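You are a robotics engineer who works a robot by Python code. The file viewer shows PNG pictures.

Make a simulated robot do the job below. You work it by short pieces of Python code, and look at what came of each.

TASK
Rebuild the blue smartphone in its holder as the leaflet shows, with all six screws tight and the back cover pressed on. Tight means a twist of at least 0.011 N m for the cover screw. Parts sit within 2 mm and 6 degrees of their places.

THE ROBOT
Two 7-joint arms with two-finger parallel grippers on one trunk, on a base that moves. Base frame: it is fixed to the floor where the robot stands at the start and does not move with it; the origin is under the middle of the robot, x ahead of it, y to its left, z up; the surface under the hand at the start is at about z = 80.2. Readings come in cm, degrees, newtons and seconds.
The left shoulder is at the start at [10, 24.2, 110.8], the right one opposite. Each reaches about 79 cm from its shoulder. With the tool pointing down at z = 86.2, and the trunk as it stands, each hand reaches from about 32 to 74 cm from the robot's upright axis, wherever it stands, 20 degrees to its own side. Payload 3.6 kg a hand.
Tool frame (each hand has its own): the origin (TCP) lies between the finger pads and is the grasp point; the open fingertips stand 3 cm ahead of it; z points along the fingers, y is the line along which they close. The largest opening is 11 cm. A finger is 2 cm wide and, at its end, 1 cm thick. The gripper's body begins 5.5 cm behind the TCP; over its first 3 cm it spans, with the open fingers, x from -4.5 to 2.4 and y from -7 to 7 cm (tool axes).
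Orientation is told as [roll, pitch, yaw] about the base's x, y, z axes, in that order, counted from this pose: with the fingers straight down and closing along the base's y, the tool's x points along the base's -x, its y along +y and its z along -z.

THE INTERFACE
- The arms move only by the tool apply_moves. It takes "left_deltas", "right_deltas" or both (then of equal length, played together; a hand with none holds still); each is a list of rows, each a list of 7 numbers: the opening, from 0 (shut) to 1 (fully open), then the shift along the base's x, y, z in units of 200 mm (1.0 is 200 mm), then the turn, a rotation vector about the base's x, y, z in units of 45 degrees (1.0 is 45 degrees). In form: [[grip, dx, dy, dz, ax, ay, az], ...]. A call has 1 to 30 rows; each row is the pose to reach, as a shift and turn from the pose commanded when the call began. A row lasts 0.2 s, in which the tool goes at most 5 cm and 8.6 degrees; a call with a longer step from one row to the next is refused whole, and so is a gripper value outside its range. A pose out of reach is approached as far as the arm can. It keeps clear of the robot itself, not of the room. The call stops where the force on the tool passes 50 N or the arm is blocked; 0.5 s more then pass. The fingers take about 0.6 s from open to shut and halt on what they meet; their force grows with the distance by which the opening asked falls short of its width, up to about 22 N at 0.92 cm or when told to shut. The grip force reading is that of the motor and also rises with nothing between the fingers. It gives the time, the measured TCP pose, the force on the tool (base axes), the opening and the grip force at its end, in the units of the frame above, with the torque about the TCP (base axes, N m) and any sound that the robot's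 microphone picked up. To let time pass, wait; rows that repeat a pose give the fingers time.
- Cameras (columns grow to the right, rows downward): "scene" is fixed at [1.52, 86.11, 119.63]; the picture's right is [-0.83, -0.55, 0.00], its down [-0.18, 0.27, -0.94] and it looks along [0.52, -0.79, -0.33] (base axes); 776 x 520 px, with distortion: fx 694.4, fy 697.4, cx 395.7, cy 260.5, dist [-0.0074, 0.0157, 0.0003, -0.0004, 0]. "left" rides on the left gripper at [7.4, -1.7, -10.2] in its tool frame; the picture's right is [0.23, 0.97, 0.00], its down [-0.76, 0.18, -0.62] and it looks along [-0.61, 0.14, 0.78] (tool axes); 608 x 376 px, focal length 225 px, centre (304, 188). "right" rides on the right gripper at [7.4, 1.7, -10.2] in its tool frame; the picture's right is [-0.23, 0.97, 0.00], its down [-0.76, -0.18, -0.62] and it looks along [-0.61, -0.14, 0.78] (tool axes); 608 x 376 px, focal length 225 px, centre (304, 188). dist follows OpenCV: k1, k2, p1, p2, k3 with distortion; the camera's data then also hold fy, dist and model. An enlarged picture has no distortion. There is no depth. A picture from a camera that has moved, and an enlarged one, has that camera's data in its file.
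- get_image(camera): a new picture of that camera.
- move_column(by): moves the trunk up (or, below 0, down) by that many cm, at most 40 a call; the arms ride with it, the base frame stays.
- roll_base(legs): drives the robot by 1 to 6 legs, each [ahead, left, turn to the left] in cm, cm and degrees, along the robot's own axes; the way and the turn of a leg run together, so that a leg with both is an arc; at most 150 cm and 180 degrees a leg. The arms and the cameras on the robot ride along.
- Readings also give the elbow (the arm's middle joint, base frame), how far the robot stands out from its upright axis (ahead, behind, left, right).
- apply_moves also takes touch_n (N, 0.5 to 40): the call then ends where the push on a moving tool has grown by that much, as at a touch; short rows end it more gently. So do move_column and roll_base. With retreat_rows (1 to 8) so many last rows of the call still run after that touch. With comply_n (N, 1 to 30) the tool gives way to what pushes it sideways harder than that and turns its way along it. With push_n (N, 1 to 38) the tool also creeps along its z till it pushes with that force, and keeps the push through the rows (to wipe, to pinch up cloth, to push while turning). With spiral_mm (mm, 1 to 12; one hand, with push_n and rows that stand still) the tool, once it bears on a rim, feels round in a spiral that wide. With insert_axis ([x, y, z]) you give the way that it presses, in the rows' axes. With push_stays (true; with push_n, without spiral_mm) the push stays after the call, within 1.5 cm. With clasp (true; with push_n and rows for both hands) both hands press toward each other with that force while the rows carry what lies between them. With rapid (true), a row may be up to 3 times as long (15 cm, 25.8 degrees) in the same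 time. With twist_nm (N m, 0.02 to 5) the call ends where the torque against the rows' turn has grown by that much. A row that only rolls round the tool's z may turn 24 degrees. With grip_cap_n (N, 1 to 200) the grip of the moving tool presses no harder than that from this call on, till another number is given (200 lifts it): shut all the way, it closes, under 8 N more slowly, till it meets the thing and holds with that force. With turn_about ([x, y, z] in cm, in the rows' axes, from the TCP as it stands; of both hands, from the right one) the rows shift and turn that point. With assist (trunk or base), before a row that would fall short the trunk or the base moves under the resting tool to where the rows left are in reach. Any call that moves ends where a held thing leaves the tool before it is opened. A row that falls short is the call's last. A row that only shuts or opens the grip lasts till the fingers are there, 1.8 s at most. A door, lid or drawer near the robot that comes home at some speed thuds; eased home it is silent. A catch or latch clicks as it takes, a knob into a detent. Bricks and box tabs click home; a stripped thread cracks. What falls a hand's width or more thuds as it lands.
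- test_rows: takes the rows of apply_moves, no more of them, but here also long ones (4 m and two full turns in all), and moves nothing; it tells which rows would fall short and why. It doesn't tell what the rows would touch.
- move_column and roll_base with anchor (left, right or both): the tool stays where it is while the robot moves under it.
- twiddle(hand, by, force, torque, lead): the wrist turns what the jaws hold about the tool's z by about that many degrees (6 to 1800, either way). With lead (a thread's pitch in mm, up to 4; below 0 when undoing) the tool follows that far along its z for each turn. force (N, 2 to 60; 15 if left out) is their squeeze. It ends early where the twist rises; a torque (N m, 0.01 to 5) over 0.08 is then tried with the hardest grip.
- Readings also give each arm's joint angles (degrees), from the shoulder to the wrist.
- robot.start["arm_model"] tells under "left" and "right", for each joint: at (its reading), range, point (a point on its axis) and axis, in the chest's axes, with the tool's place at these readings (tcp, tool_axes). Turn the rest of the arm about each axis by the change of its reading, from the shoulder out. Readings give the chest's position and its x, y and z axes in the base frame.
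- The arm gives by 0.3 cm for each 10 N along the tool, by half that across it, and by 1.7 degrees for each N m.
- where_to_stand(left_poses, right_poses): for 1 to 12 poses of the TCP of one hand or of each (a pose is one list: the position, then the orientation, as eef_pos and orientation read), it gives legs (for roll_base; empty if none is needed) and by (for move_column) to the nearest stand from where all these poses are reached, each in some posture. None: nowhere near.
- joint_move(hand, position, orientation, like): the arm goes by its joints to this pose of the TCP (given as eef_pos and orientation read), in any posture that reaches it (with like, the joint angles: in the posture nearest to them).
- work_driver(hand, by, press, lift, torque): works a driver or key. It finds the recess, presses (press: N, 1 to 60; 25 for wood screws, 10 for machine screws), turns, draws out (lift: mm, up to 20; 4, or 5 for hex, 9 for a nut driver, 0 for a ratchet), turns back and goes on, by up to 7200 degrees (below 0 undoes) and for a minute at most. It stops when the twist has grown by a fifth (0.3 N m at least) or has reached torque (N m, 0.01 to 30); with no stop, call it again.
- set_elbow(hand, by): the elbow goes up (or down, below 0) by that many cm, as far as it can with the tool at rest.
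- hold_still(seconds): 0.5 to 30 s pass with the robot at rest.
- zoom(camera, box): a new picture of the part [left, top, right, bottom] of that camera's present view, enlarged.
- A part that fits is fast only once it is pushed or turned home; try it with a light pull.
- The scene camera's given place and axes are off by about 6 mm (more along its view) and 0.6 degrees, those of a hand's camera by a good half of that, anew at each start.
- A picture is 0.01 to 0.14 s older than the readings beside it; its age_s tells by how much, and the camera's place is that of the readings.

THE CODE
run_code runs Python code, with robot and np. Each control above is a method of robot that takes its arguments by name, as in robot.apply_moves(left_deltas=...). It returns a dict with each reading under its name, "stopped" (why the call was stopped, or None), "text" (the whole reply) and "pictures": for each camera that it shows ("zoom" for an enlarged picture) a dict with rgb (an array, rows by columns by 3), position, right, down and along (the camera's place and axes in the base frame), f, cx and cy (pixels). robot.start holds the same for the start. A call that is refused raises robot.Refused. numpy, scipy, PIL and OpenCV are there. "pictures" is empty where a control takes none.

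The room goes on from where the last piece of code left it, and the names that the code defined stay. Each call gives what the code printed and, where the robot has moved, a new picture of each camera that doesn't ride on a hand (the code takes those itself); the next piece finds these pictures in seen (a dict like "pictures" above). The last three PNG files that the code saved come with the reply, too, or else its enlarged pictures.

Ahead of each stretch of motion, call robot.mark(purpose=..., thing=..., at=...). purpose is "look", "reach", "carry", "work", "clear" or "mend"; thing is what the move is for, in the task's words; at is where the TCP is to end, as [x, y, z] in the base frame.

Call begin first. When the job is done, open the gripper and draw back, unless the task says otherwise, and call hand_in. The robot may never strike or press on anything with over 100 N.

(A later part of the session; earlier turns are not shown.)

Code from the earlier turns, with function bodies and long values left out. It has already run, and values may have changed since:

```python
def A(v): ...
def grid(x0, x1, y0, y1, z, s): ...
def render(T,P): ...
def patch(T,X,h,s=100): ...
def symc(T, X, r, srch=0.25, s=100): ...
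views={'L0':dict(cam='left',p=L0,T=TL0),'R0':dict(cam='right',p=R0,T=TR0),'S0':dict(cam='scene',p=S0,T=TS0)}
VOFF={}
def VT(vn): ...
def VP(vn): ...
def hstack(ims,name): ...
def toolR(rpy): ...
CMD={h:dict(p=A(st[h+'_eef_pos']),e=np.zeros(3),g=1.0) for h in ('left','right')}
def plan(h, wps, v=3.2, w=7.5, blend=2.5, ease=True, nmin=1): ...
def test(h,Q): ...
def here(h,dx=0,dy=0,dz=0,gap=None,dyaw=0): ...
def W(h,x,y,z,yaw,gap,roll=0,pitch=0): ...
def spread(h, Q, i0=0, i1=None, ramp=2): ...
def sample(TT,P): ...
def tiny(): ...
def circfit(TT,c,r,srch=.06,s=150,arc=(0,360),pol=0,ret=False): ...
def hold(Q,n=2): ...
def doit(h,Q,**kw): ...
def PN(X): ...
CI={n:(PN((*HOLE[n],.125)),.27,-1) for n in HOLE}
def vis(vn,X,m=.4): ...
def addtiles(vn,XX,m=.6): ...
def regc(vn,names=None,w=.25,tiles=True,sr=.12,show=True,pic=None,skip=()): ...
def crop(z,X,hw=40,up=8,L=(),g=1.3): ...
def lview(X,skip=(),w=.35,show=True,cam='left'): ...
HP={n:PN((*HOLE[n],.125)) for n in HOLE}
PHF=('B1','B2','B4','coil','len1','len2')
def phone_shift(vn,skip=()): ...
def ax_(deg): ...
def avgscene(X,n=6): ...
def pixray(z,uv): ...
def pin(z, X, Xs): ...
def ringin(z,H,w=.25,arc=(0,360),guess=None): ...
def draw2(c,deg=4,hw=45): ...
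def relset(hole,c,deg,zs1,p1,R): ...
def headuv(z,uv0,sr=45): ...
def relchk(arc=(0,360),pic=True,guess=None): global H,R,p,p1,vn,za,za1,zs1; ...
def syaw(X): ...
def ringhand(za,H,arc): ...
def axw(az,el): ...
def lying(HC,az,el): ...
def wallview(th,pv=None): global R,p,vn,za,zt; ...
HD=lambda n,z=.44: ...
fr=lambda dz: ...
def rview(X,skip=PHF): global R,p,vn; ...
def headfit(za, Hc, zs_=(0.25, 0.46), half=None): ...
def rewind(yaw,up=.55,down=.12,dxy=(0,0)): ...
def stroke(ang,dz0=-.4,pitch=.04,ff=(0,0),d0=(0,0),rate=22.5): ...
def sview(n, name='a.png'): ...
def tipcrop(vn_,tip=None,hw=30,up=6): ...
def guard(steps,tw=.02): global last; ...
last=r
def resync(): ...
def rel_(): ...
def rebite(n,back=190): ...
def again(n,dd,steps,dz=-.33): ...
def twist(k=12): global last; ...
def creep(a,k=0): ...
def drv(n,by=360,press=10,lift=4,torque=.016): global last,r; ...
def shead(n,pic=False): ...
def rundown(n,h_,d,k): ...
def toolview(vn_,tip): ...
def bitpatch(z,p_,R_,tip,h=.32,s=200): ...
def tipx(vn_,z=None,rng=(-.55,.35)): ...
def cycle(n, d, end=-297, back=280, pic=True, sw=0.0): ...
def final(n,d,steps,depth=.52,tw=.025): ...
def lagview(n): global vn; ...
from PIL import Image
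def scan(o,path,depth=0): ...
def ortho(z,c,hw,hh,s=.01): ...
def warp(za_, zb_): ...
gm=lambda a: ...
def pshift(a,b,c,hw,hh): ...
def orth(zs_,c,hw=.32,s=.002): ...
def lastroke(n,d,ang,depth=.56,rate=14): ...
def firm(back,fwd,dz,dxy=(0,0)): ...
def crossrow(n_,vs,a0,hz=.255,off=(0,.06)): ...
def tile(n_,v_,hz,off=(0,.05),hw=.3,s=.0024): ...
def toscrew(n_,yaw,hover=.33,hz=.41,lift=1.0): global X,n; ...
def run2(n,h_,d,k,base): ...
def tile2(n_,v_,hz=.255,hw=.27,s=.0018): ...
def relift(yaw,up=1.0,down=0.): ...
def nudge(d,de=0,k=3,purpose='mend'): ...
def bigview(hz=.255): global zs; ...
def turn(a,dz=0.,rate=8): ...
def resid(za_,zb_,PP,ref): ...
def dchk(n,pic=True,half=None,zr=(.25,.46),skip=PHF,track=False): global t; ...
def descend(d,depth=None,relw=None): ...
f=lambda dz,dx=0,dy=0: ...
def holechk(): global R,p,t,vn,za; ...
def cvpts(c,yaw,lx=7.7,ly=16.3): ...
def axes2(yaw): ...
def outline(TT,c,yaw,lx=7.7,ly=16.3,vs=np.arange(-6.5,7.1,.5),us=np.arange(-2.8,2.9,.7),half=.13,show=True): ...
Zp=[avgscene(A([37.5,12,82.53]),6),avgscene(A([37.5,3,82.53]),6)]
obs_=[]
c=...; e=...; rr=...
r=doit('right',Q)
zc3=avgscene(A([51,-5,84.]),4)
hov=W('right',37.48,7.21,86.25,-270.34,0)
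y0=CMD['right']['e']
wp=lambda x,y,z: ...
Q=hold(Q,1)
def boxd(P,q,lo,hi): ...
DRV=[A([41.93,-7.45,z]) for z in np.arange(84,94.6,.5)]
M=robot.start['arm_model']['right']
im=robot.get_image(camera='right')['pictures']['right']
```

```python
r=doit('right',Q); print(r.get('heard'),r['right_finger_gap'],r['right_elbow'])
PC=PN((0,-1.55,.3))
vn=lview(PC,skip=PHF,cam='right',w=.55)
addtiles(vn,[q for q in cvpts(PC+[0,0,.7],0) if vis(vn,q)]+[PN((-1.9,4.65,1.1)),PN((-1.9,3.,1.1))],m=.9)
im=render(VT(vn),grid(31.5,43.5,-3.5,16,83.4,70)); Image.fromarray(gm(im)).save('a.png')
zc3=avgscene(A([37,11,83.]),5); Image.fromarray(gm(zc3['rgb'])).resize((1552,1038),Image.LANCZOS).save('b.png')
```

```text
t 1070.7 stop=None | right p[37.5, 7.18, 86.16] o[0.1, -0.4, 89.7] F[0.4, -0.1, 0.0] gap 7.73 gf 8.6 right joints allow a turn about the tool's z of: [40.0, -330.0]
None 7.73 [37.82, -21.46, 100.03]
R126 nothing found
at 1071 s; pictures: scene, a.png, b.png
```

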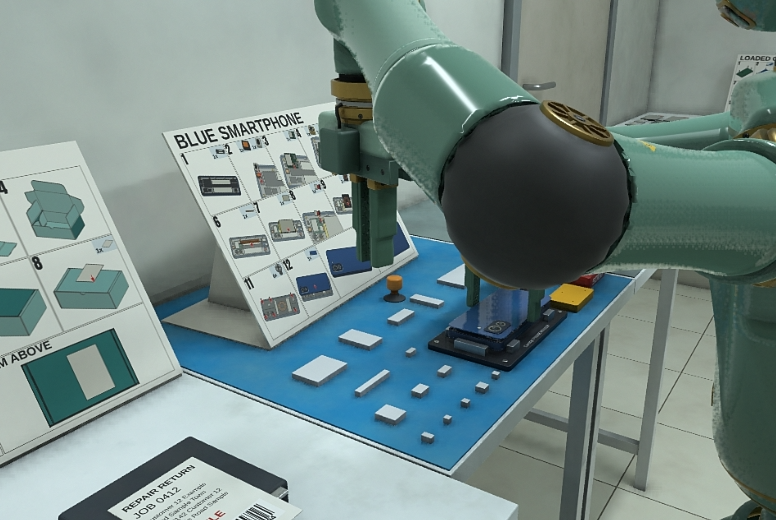

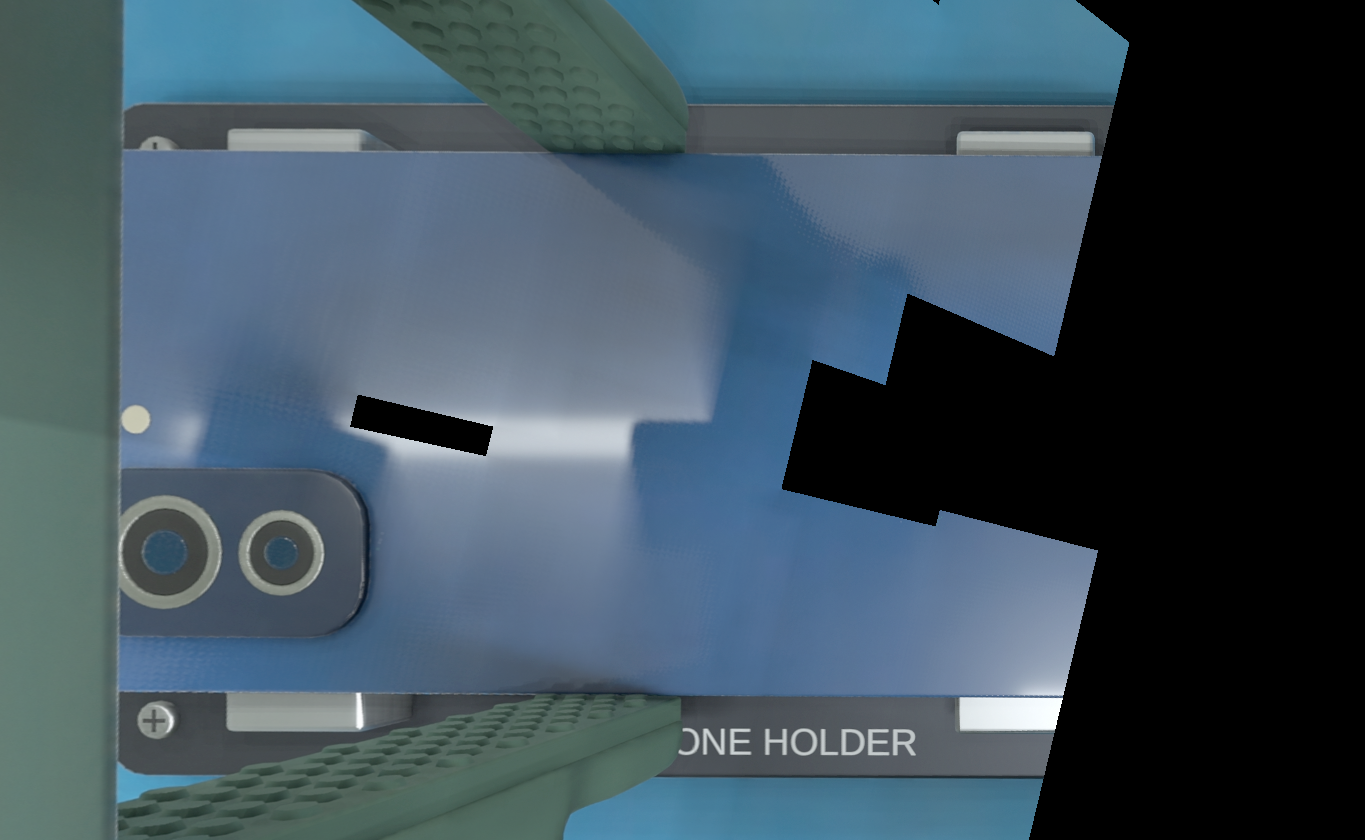

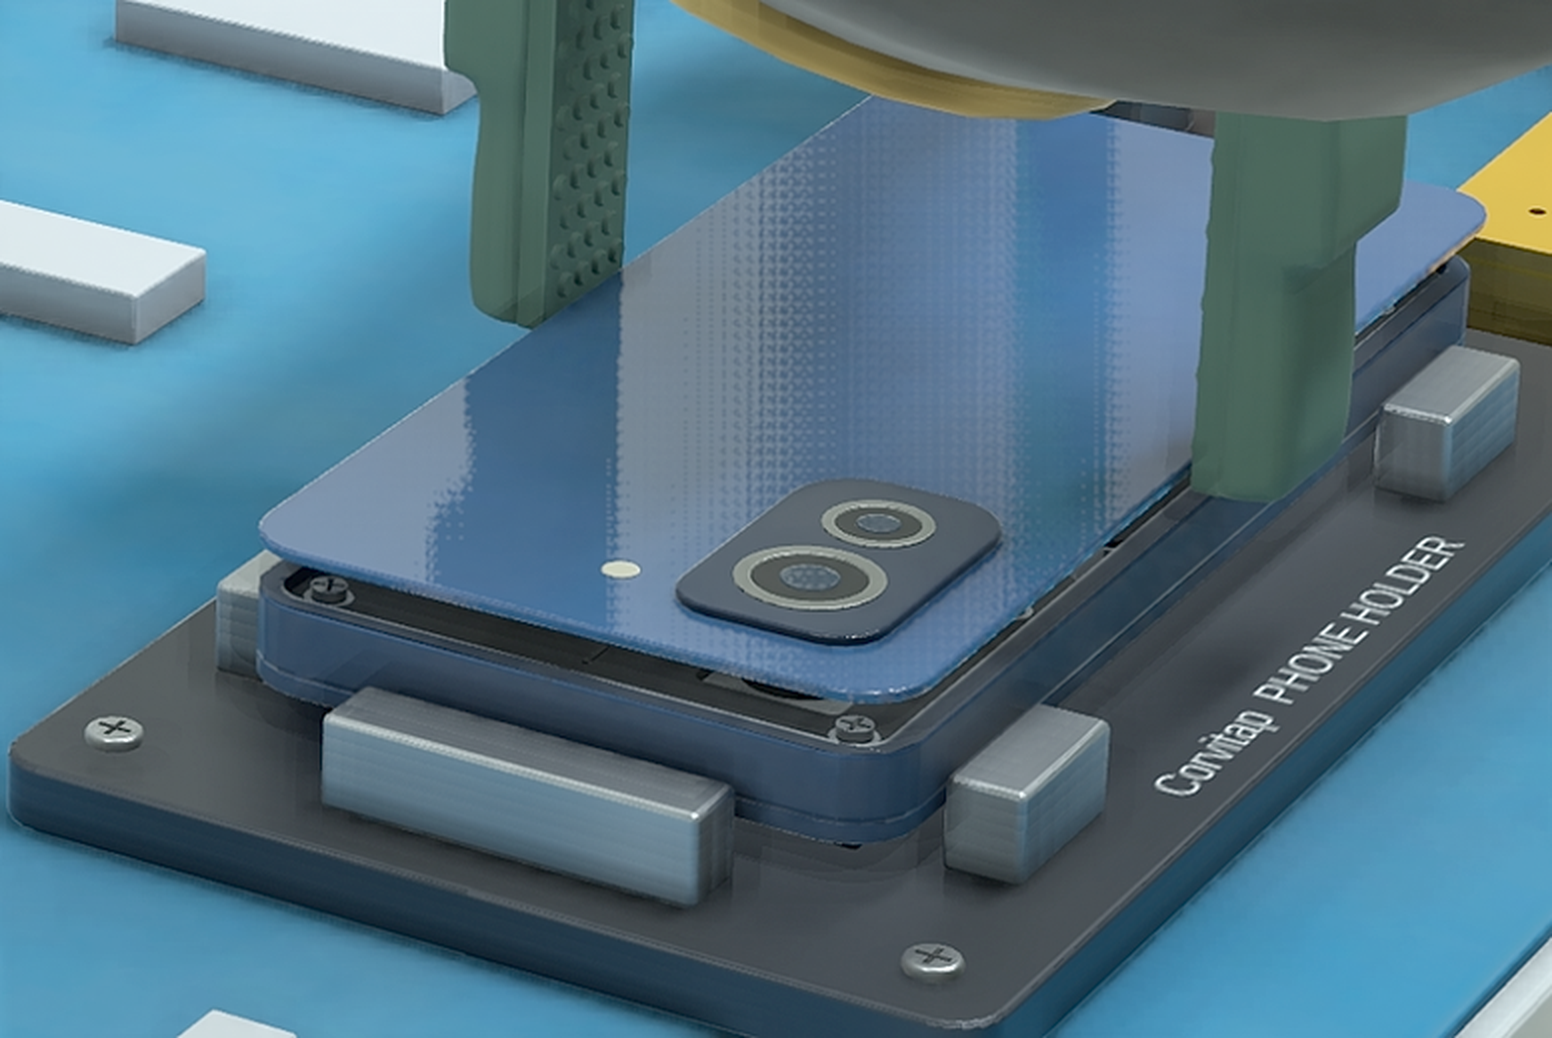

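```python
E=regc(vn,names=['HS2'],w=.7,sr=.05); print(VOFF[vn])
TT=VT(vn); cam=VP(vn)['position']; print('camera',np.round(cam,2))
def ray(c,o): d=A(c)-o; return d/np.linalg.norm(d)
def tri(a,oa,b,ob):
    u,v=ray(a,oa),ray(b,ob); x=np.linalg.lstsq(np.c_[u,-v],ob-oa,rcond=None)[0]; P1,P2=oa+u*x[0],ob+v*x[1]; return (P1+P2)/2,np.linalg.norm(P1-P2)
def marks(TT,zc_,z,show=True):
    out={}
    for nm_,Xl,r0,arc in (('lens1',(-1.9,4.65,.13),.79,(130,410)),('lens2',(-1.9,3.,.13),.59,(0,360)),('flash',(0,5.25,0),.205,(0,360))):
        X0=PN((Xl[0],Xl[1],0)); X0[2]=z+Xl[2]
        Xh,q=symc(TT,X0,r0*(.5 if nm_=='lens1' else 1.15),.35); ch,rh,e,k=circfit(TT,Xh,r0,srch=.06,pol=-1,arc=arc)
        Xs,q=symc([zc_],X0,r0*1.15,.45); cs,rs,e2,k=circfit([zc_],Xs,r0,srch=.06,pol=-1)
        P_,m=tri(ch,cam,cs,zc_['position']); out[nm_]=P_
        if show: print(nm_,'hand',np.round(ch,3),round(rh,3),round(e,4),'scene',np.round(cs,3),round(rs,3),round(e2,4),'->',np.round(P_,3),'miss',round(m,3),'minus nominal',np.round(P_-PN((Xl[0],Xl[1],.3+Xl[2])),3))
    return out
MK=marks(TT,zc3,83.35)
c=PC.copy(); c[2]=83.35; o=outline(TT,c,-.32,vs=np.r_[np.arange(-6.5,-1.6,.5),np.arange(2.2,6.6,.5)],show=True)
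tiny()
```

```text
R126 nothing found
[0. 0. 0. 0. 0. 0.]
camera [35.48  0.46 95.72]
lens1 hand [35.857 12.875 83.48 ] 0.788 0.0117 scene [35.664 13.003 83.48 ] 0.805 0.0051 -> [35.792 12.883 83.432] miss 0.142 minus nominal [ 0.21  -0.364  0.596]
lens2 hand [35.598 11.907 83.48 ] 0.606 0.0017 scene [35.657 11.347 83.48 ] 0.606 0.0055 -> [35.549 11.709 83.663] miss 0.102 minus nominal [-0.027  0.111  0.827]
flash hand [37.517 14.117 83.35 ] 0.203 0.0016 scene [37.546 13.661 83.35 ] 0.204 0.0042 -> [37.455 13.929 83.496] miss 0.079 minus nominal [-0.029  0.088  0.79 ]
n at 0: 3.883 yaw -0.31 med 0.009 18
s at 0: -3.901 yaw -0.38 med 0.004 17
top end [8.08 8.1  8.21 8.27 8.14 8.1  8.09 8.22 8.12]
at 1071 s; pictures: n.png
```

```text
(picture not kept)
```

```python
X0=CI['HS2'][0]; print(vis(vn,X0))
a=patch(TT,X0,.8,250); ref=[k for k in ('R95','R94','R90','R87') if sample(VT(k),X0[None,None])[1].all()]; print(ref)
hstack([gm(a),gm(patch(VT(ref[0]),X0,.8,250))],'a.png')
```

```text
True
['R95', 'R94', 'R90', 'R87']
at 1071 s; pictures: a.png
```

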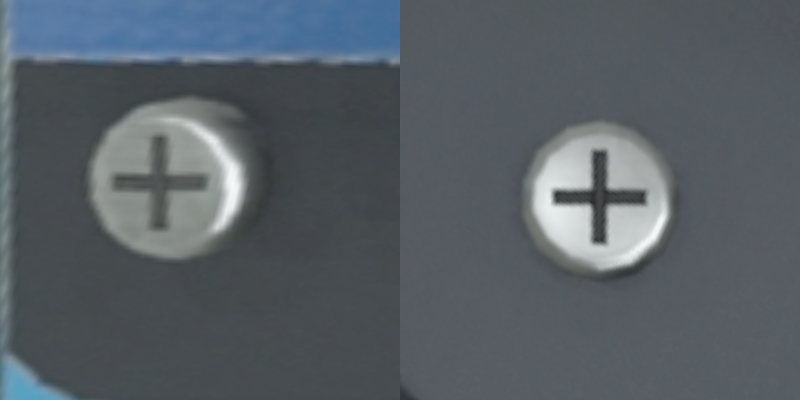

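```python
PH2=A([37.476,7.056,82.706]); PY=-.32
def rr_(c,yaw,z,lx=7.7,ly=16.3,r=.75,tilt=0):
    ex,ey=axes2(yaw); P_=[]
    for (sx,sy,a0) in ((1,1,0),(-1,1,90),(-1,-1,180),(1,-1,270)):
        for a in np.radians(np.linspace(a0,a0+90,9)): P_.append((sx*(lx/2-r)+r*np.cos(a),sy*(ly/2-r)+r*np.sin(a)))
    P_.append(P_[0]); return [A([c[0],c[1],z+np.radians(tilt)*v])+ex*u+ey*v for u,v in P_]
def corners(cc,ztop,tilt=0,name='a.png',th=.11,over=True,hw=42,up=7):
    ims=[]
    for u,v in ((3.6,7.9),(-3.6,7.9),(-3.6,-7.7)):
        m=PH2+[u,v,(ztop-82.706)/2]; z=avgscene(m,5); L=[rr_(cc,-.34,ztop,tilt=tilt),rr_(cc,-.34,ztop-th,tilt=tilt),rr_(PH2,PY,82.706)]
        ims.append(np.vstack([np.asarray(crop(z,m,hw=hw,up=up,g=1.7)),np.asarray(crop(z,m,hw=hw,up=up,g=1.7,L=L))]))
    hstack(ims,name)
corners(PH2+[-.08,.03,0],83.41,.4)
```

```text
at 1071 s; pictures: a.png
```

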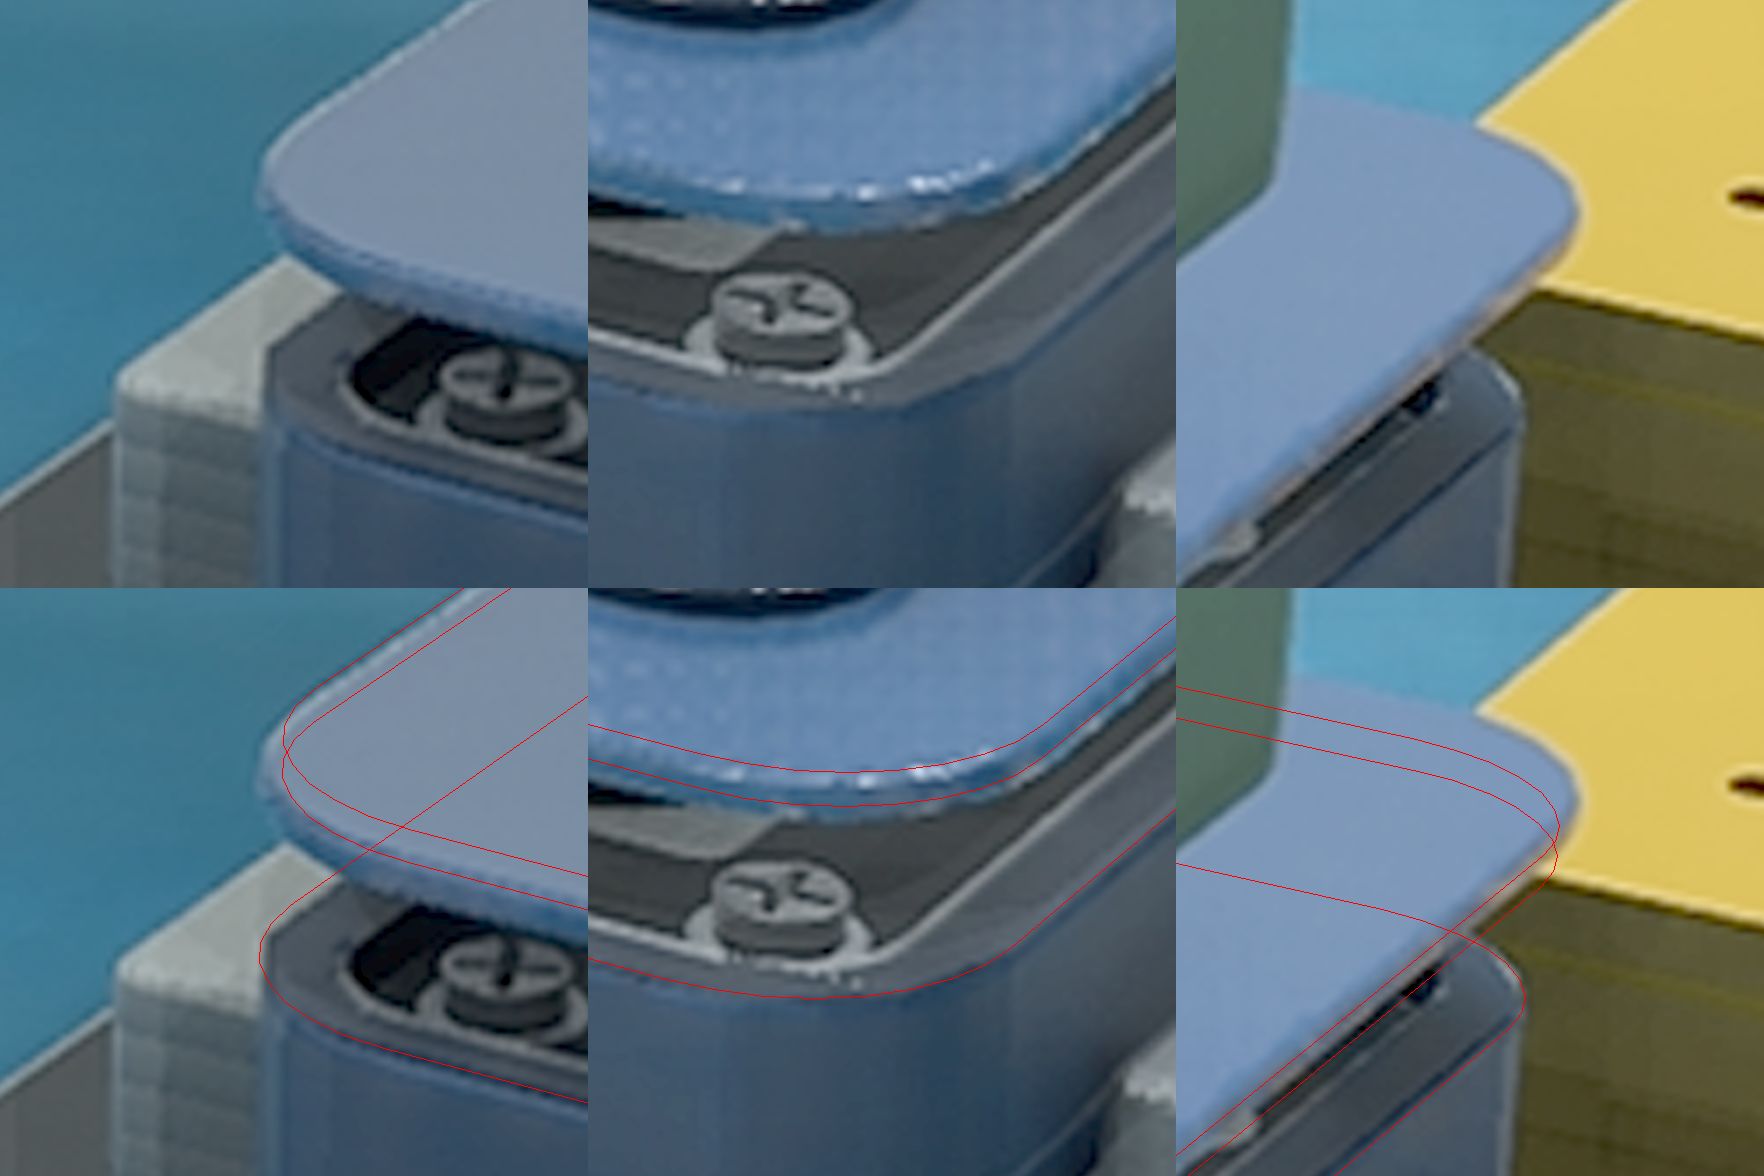

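```python
Q=A([here('right',.09*f_,-.03*f_,-z) for f_,z in ((.7,.12),(1,.28),(1,.42),(1,.5),(1,.5))])
r=doit('right',Q,touch_n=3.); print(r['stopped'],r.get('heard'),r['right_force'])
def rr_(c,yaw,z,lx=7.7,ly=16.3,r=.75,tilt=0):
    ex,ey=axes2(yaw); P_=[]
    for (sx,sy,a0) in ((1,1,0),(-1,1,90),(-1,-1,180),(1,-1,270)):
        for a in np.radians(np.linspace(a0,a0+90,9)): P_.append((sx*(lx/2-r)+r*np.cos(a),sy*(ly/2-r)+r*np.sin(a)))
    P_.append(P_[0]); return [A([c[0],c[1],z+np.radians(tilt)*v])+ex*u+ey*v for u,v in P_]
corners(PH2,82.93,0)
def coverxy():
    global vn,TT,cam
    vn=lview(PC,skip=PHF,cam='right',w=.55,show=False); addtiles(vn,[CI['HS2'][0],PN((-1.9,3.,.6)),PN((0,5.2,.5))]+[PC+[sx*3.85,v,.2] for sx in (1,-1) for v in (-5,-3,3,5)],m=.9); TT=VT(vn); cam=VP(vn)['position']
    # holder screw: middle of its cross
    X0=CI['HS2'][0]; gs=np.arange(-.35,.351,.005); G_=A([[x,y,0] for x in gs for y in gs])+X0; k=np.linspace(-.15,.15,13)
    arm=np.r_[np.c_[k,0*k,0*k],np.c_[0*k,k,0*k]]; off=A([[a*.09,b*.09,0] for a in (1,-1) for b in (1,-1)])
    sc=sample(TT,G_[:,None]+off)[0].mean(-1).min(1)-sample(TT,G_[:,None]+arm)[0].mean(-1).max(1); o=G_[sc.argmax()]-X0; print('view offset',np.round(o,3)[:2],round(sc.max(),1))
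    zc_=avgscene(A([37,11,83.]),5); cam2=cam-o
    for nm_,Xl,r0 in (('lens2',(-1.9,3.,.13),.6),('flash',(0,5.2,0),.205)):
        X1=PH2+axes2(PY)[0]*Xl[0]+axes2(PY)[1]*(Xl[1]+1.55); X0=X1.copy(); X0[2]=A(last['right_eef_pos'])[2]-2.73+Xl[2]
        Xh,q=symc(TT,X0+o,r0*1.15,.3); ch,rh,e,k_=circfit(TT,Xh,r0,srch=.06,pol=-1); Xs,q=symc([zc_],X0,r0*1.15,.45); cs,rs,e2,k_=circfit([zc_],Xs,r0,srch=.06,pol=-1)
        P_,m=tri(ch-o,cam2,cs,zc_['position']); print(nm_,'off',np.round(P_-X1-[0,0,Xl[2]],3),'miss',round(m,3),round(rh,3),round(rs,3))
coverxy()
```

```text
t 1071.9 stop=None | right p[37.63, 7.18, 85.74] o[0.1, -0.4, 89.7] F[-0.2, -1.1, 0.0] gap 7.73 gf 8.7 right joints allow a turn about the tool's z of: [40.0, -330.0]
None None [-0.2, -1.1, 0.0]
R127 nothing found
view offset [0.125 0.1  ] 20.0
lens2 off [ 0.03  -0.017  0.371] miss 0.019 0.6 0.604
flash off [0.023 0.03  0.335] miss 0.043 0.203 0.203
at 1072 s; pictures: scene, a.png
```

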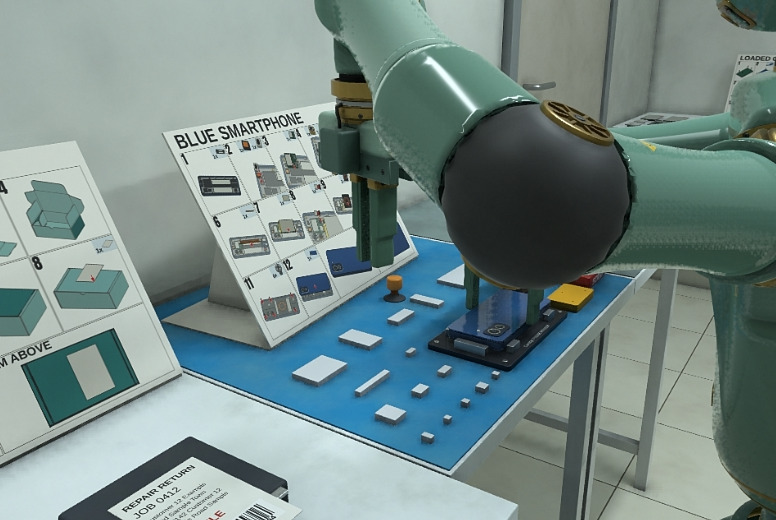

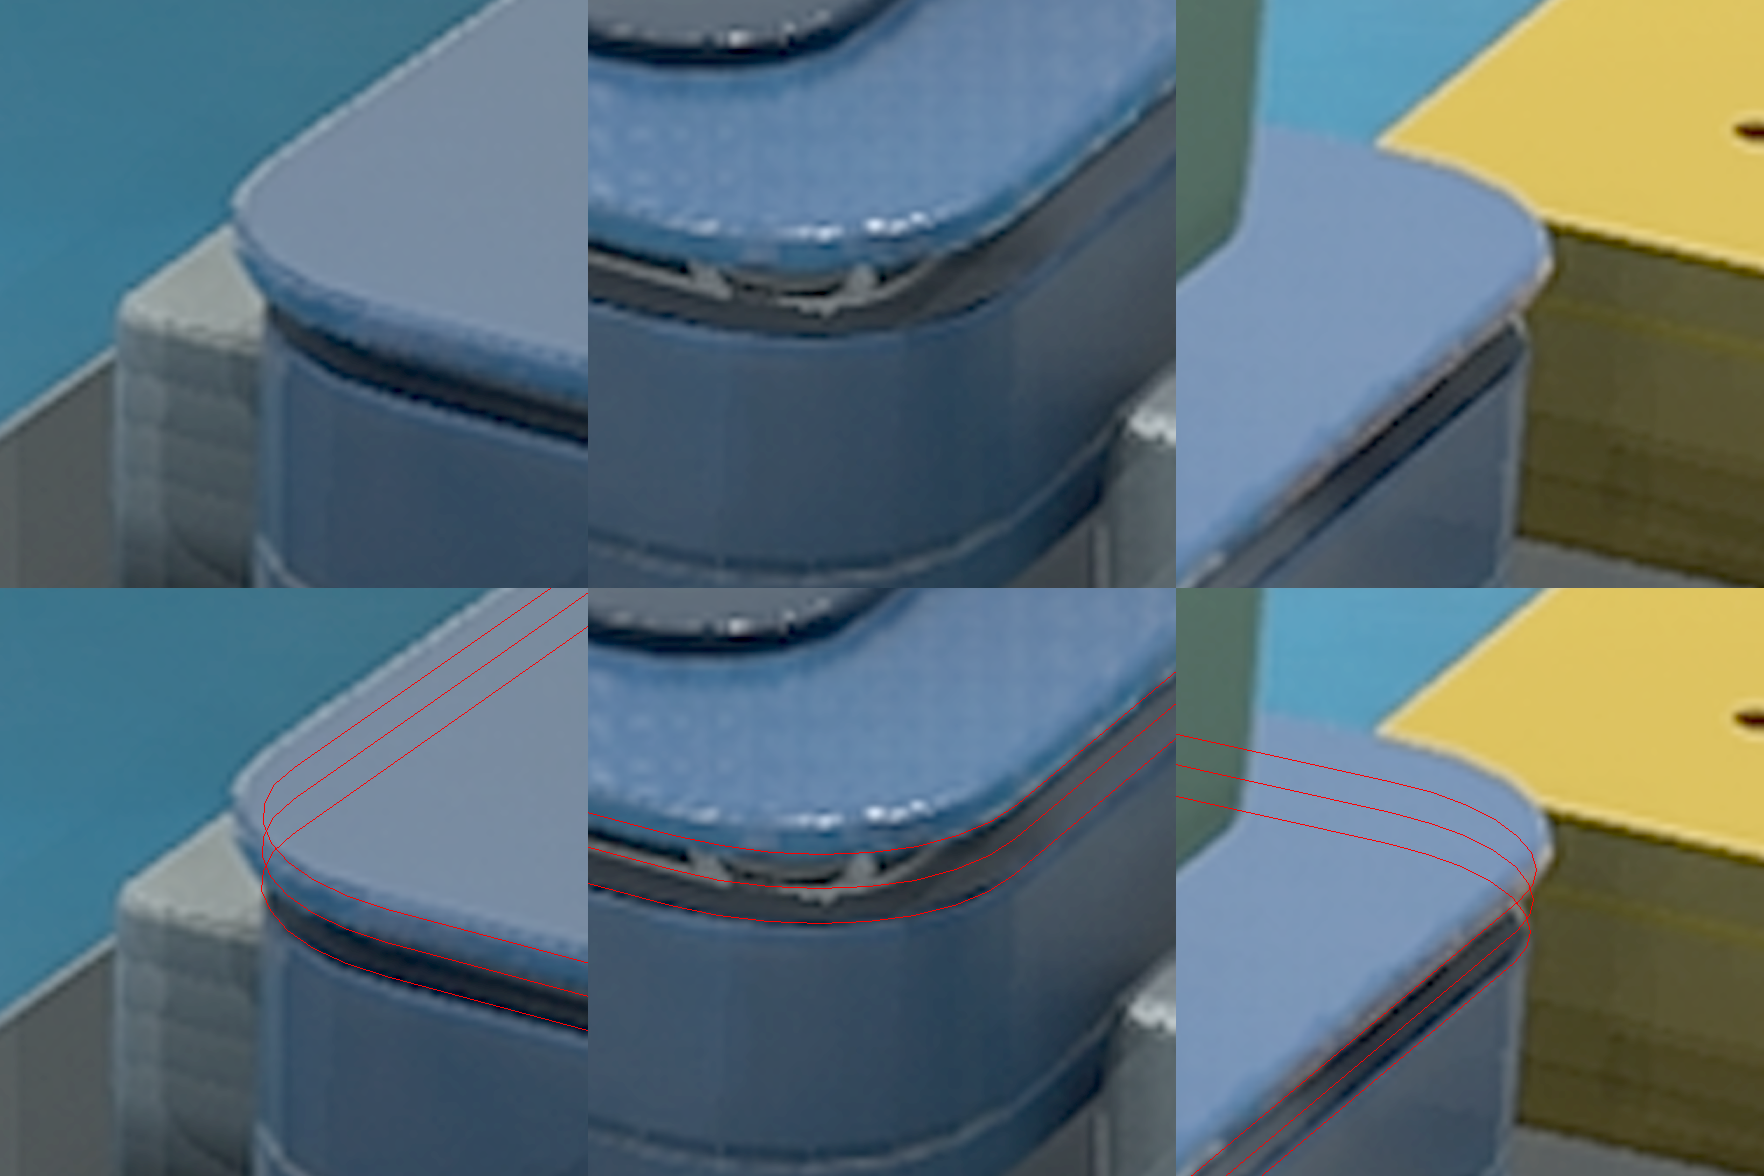

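```python
Q=A([here('right',-.025,0,-z) for z in (.1,.18,.26,.33,.38,.38,.38)])
r=doit('right',Q,touch_n=5.); print(r['stopped'],r.get('heard'),r['right_force'],r.get('right_mean force'),r['right_ft_torque'],r['right_finger_gap'])
corners(PH2,82.82,0); coverxy()
zc3=avgscene(PH2+[-3.85,0,0],5); Image.fromarray(np.asarray(crop(zc3,PH2+[-3.85,0.5,0],hw=110,up=5,g=1.7))).save('b.png')
```

```text
t 1073.5 stop=stopped in row 6 (right hand): the force on the tool changed by as much as was asked; the commanded pose now lies on the row's line, as far along as the tool got | right p[37.76, 7.17, 85.6] o[0.4, -0.2, 89.7] F[0.0, 0.6, -0.3] gap 7.73 gf 8.9 right joints allow a turn about the tool's z of: [40.0, -330.0] stopped in row 6 (right hand): the force on the tool changed by as much as was asked; the commanded pose now lies on the row's line, as far along as the tool got
stopped in row 6 (right hand): the force on the tool changed by as much as was asked; the commanded pose now lies on the row's line, as far along as the tool got None [0.0, 0.6, -0.3] None [0.01, 0.01, 0.01] 7.73
R128 nothing found
view offset [0.015 0.06 ] 18.1
lens2 off [0.148 0.026 0.306] miss 0.023 0.605 0.611
flash off [0.144 0.07  0.255] miss 0.004 0.204 0.202
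at 1074 s; pictures: scene, a.png, b.png
```

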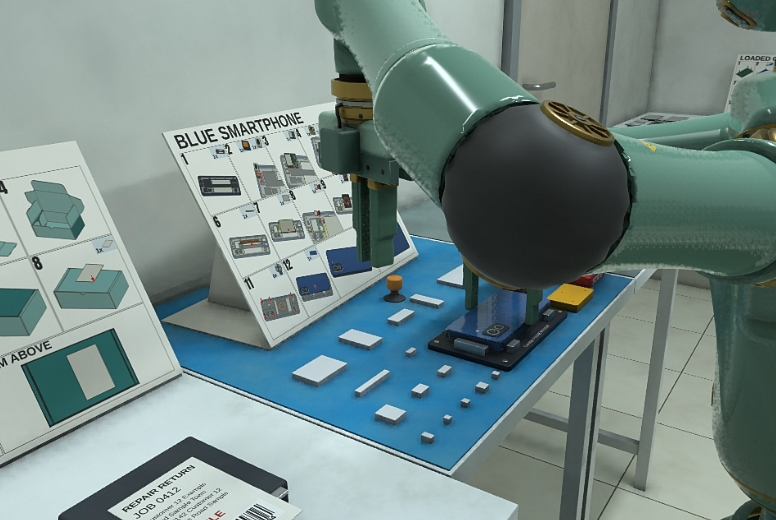

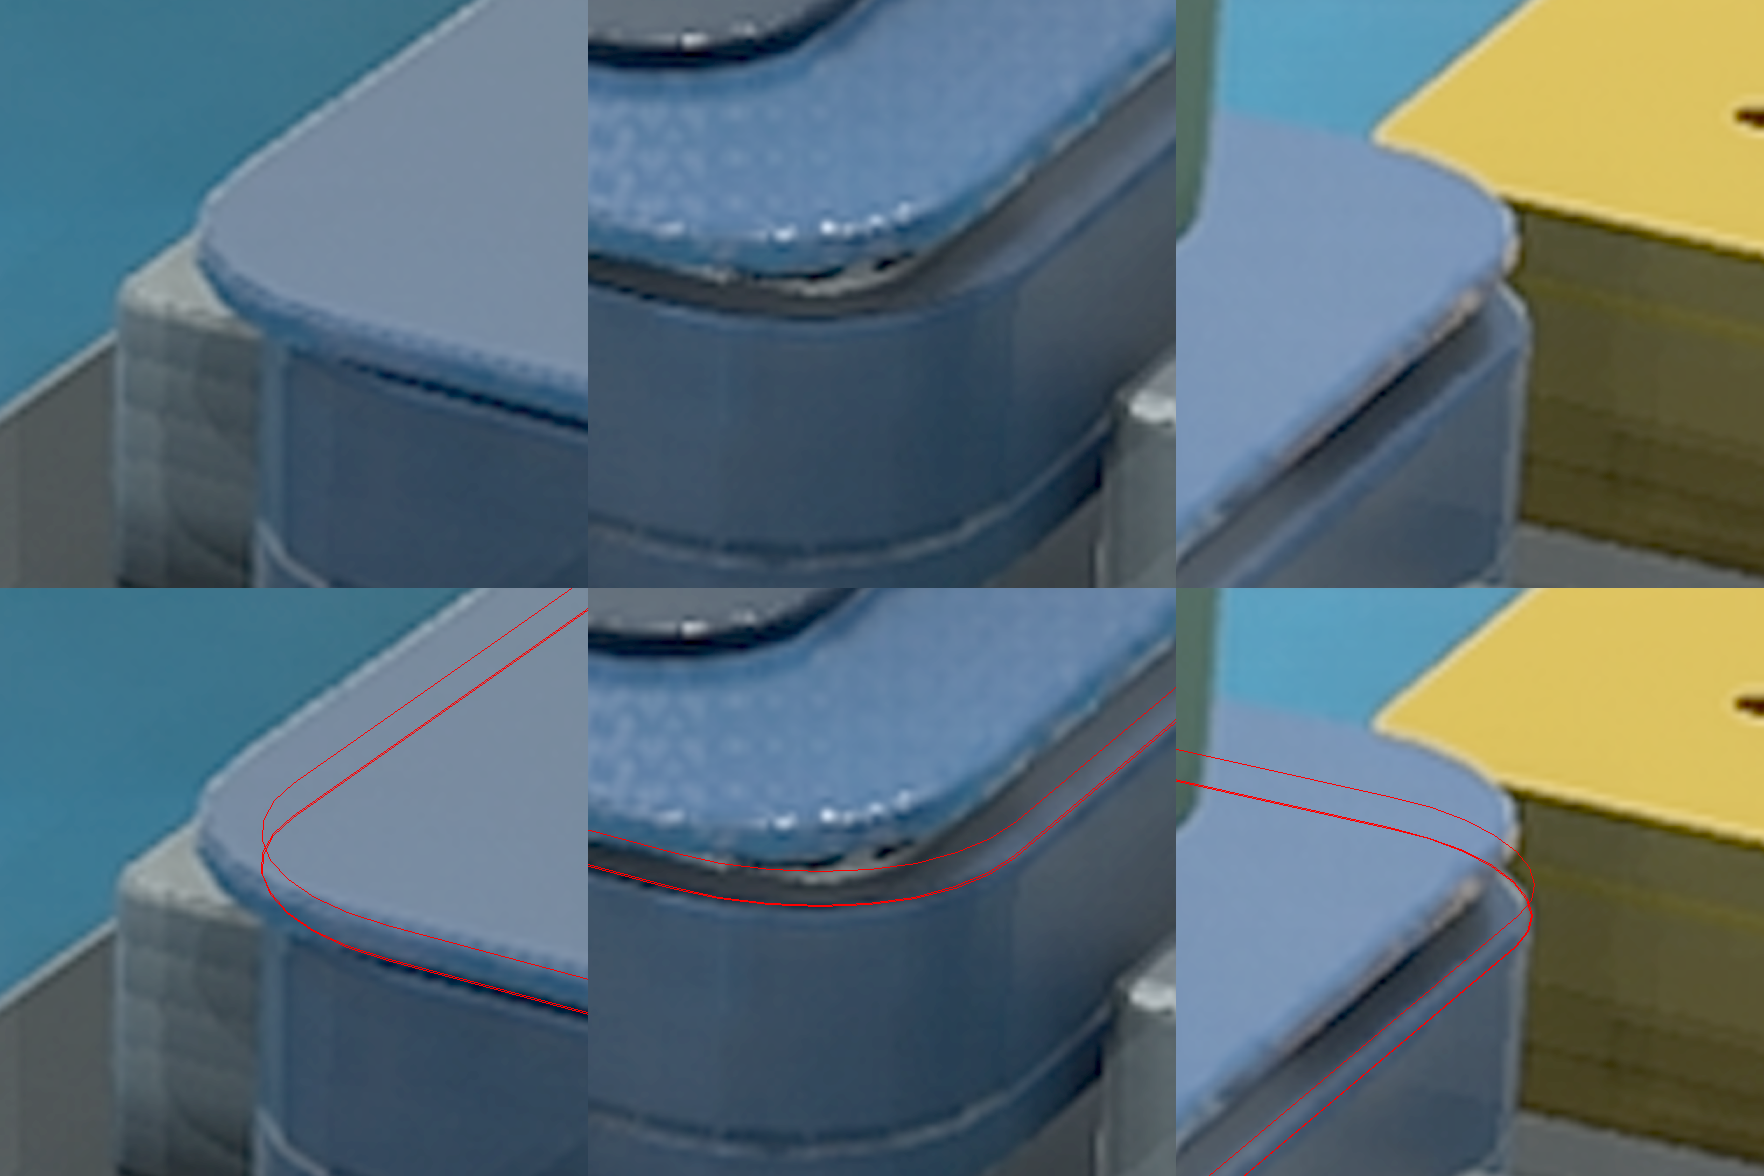

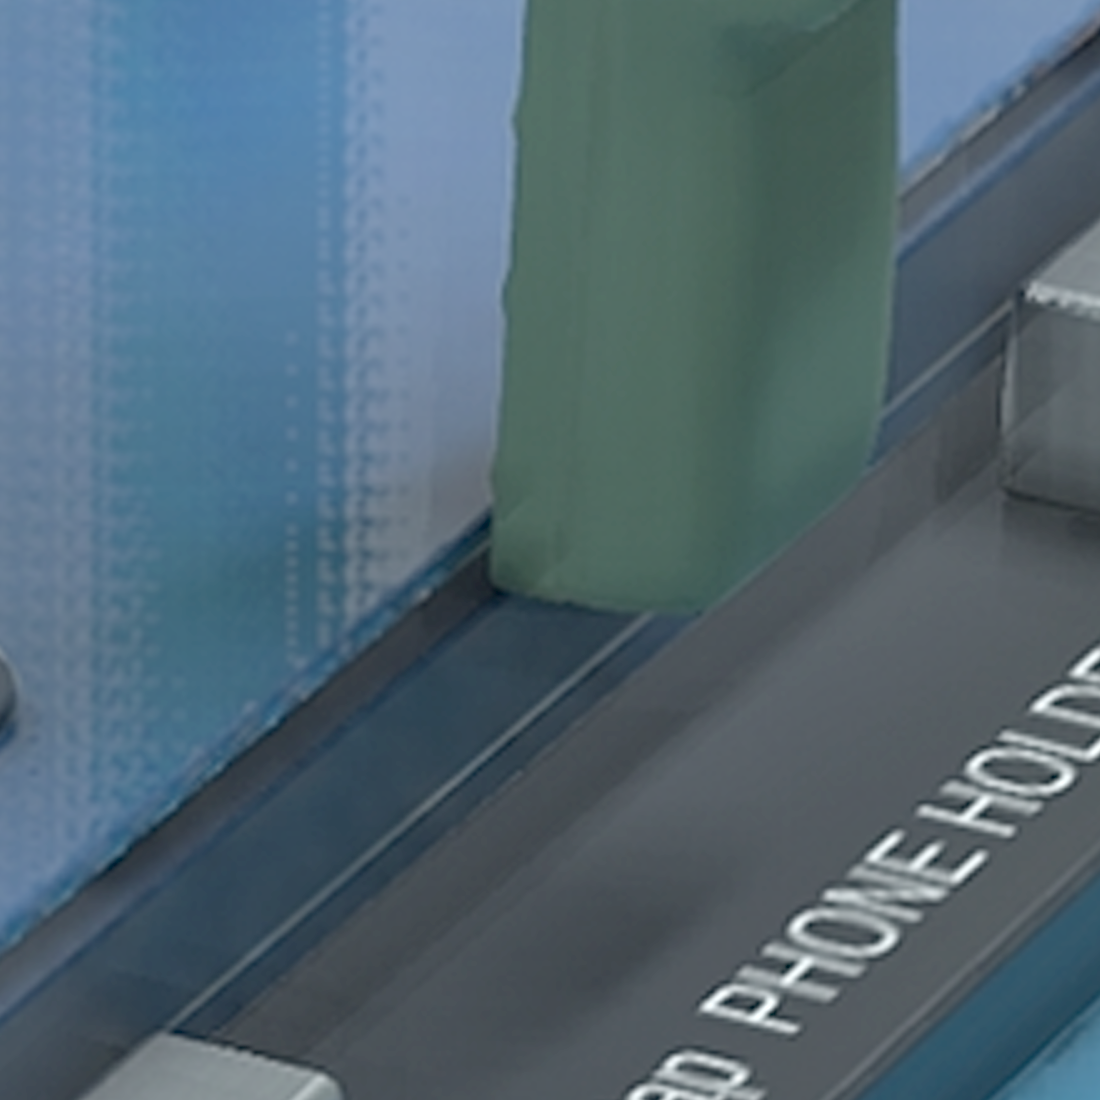

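```python
Q=A([here('right',dx,dy,dz) for dx,dy,dz in ((-.04,-.01,.04),(-.11,-.03,.05),(-.11,-.03,.04),(-.11,-.03,.04))])
r=doit('right',Q); print(r.get('right_mean force'),r['right_ft_torque'])
corners(PH2,82.82,0); coverxy()
```

```text
t 1074.4 stop=None | right p[37.56, 7.15, 85.66] o[0.4, -0.2, 89.7] F[0.2, 0.5, -0.2] gap 7.74 gf 8.5 right joints allow a turn about the tool's z of: [40.0, -330.0]
None [0.02, 0.0, -0.02]
R129 nothing found
view offset [-0.05   0.145] 20.9
lens2 off [-0.04   0.019  0.325] miss 0.002 0.601 0.606
flash off [-0.049  0.065  0.271] miss 0.022 0.203 0.205
at 1074 s; pictures: scene, a.png
```

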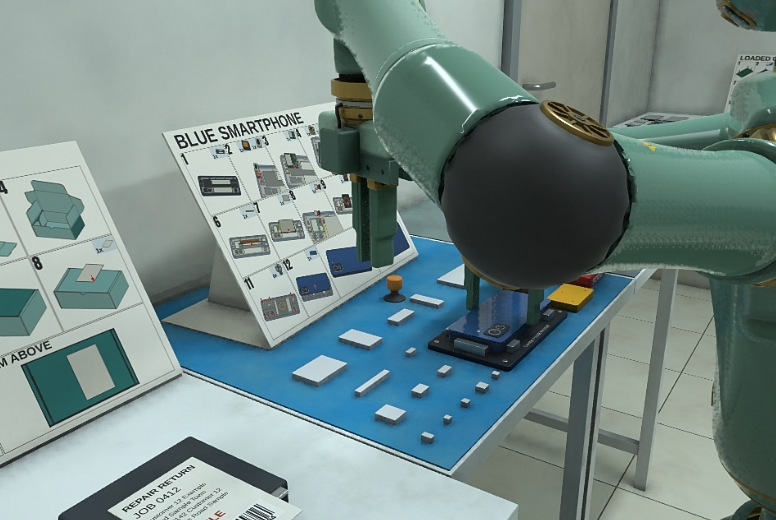

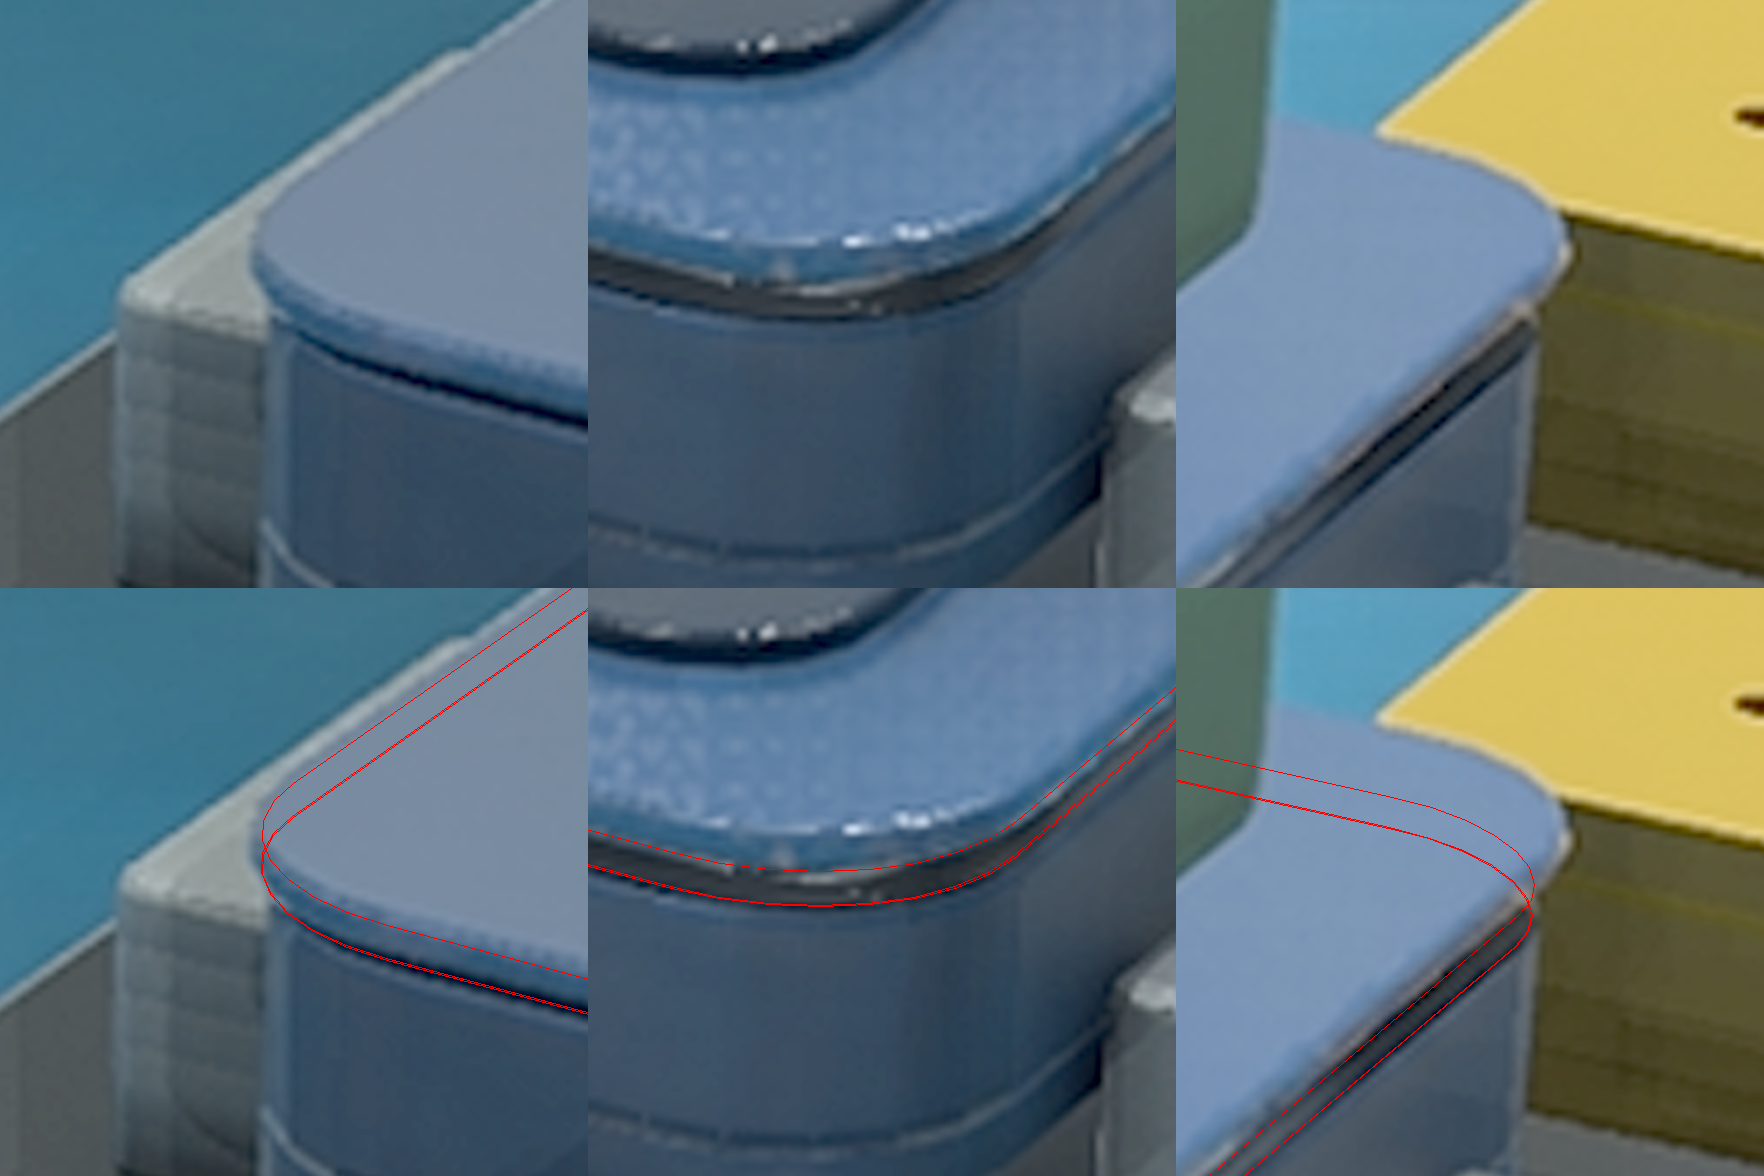

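```python
robot.mark(purpose='clear',thing='back cover',at=(CMD['right']['p']+[0,0,1.]).tolist())
Q=A([here('right',0,0,dz,g_) for dz,g_ in ((0,8.3),(0,8.9),(0,9.2),(.15,9.2),(.6,9.2),(1.0,9.2))])
r=doit('right',Q,grip_cap_n=200); print(r.get('heard'),r['right_finger_gap'])
corners(PH2,82.82,0)
zc3=avgscene(A([37,10,82.8]),5); Image.fromarray(gm(zc3['rgb'])).resize((1552,1038),Image.LANCZOS).save('b.png')
for nm_,Xl,r0 in (('lens1',(-1.9,4.65,.13),.8),('lens2',(-1.9,3.,.13),.6),('flash',(0,5.2,0),.205)):
    X1=PH2+axes2(PY)[0]*Xl[0]+axes2(PY)[1]*(Xl[1]+1.55)+[0,0,.11+Xl[2]]; Xs,q=symc([zc3],X1,r0*1.15,.3); cs,rs,e2,k_=circfit([zc3],Xs,r0,srch=.06,pol=-1); print(nm_,np.round(cs-X1,3))
```

```text
t 1076.5 stop=None | right p[37.61, 7.27, 86.63] o[0.5, -0.2, 89.8] F[-0.1, -0.2, -0.6] gap 9.17 gf 0.1 right joints allow a turn about the tool's z of: [40.0, -330.0]
None 9.17
lens1 [ 0.018 -0.103  0.   ]
lens2 [ 0.018 -0.104  0.   ]
flash [ 0.007 -0.029  0.   ]
at 1077 s; pictures: scene, a.png, b.png
```

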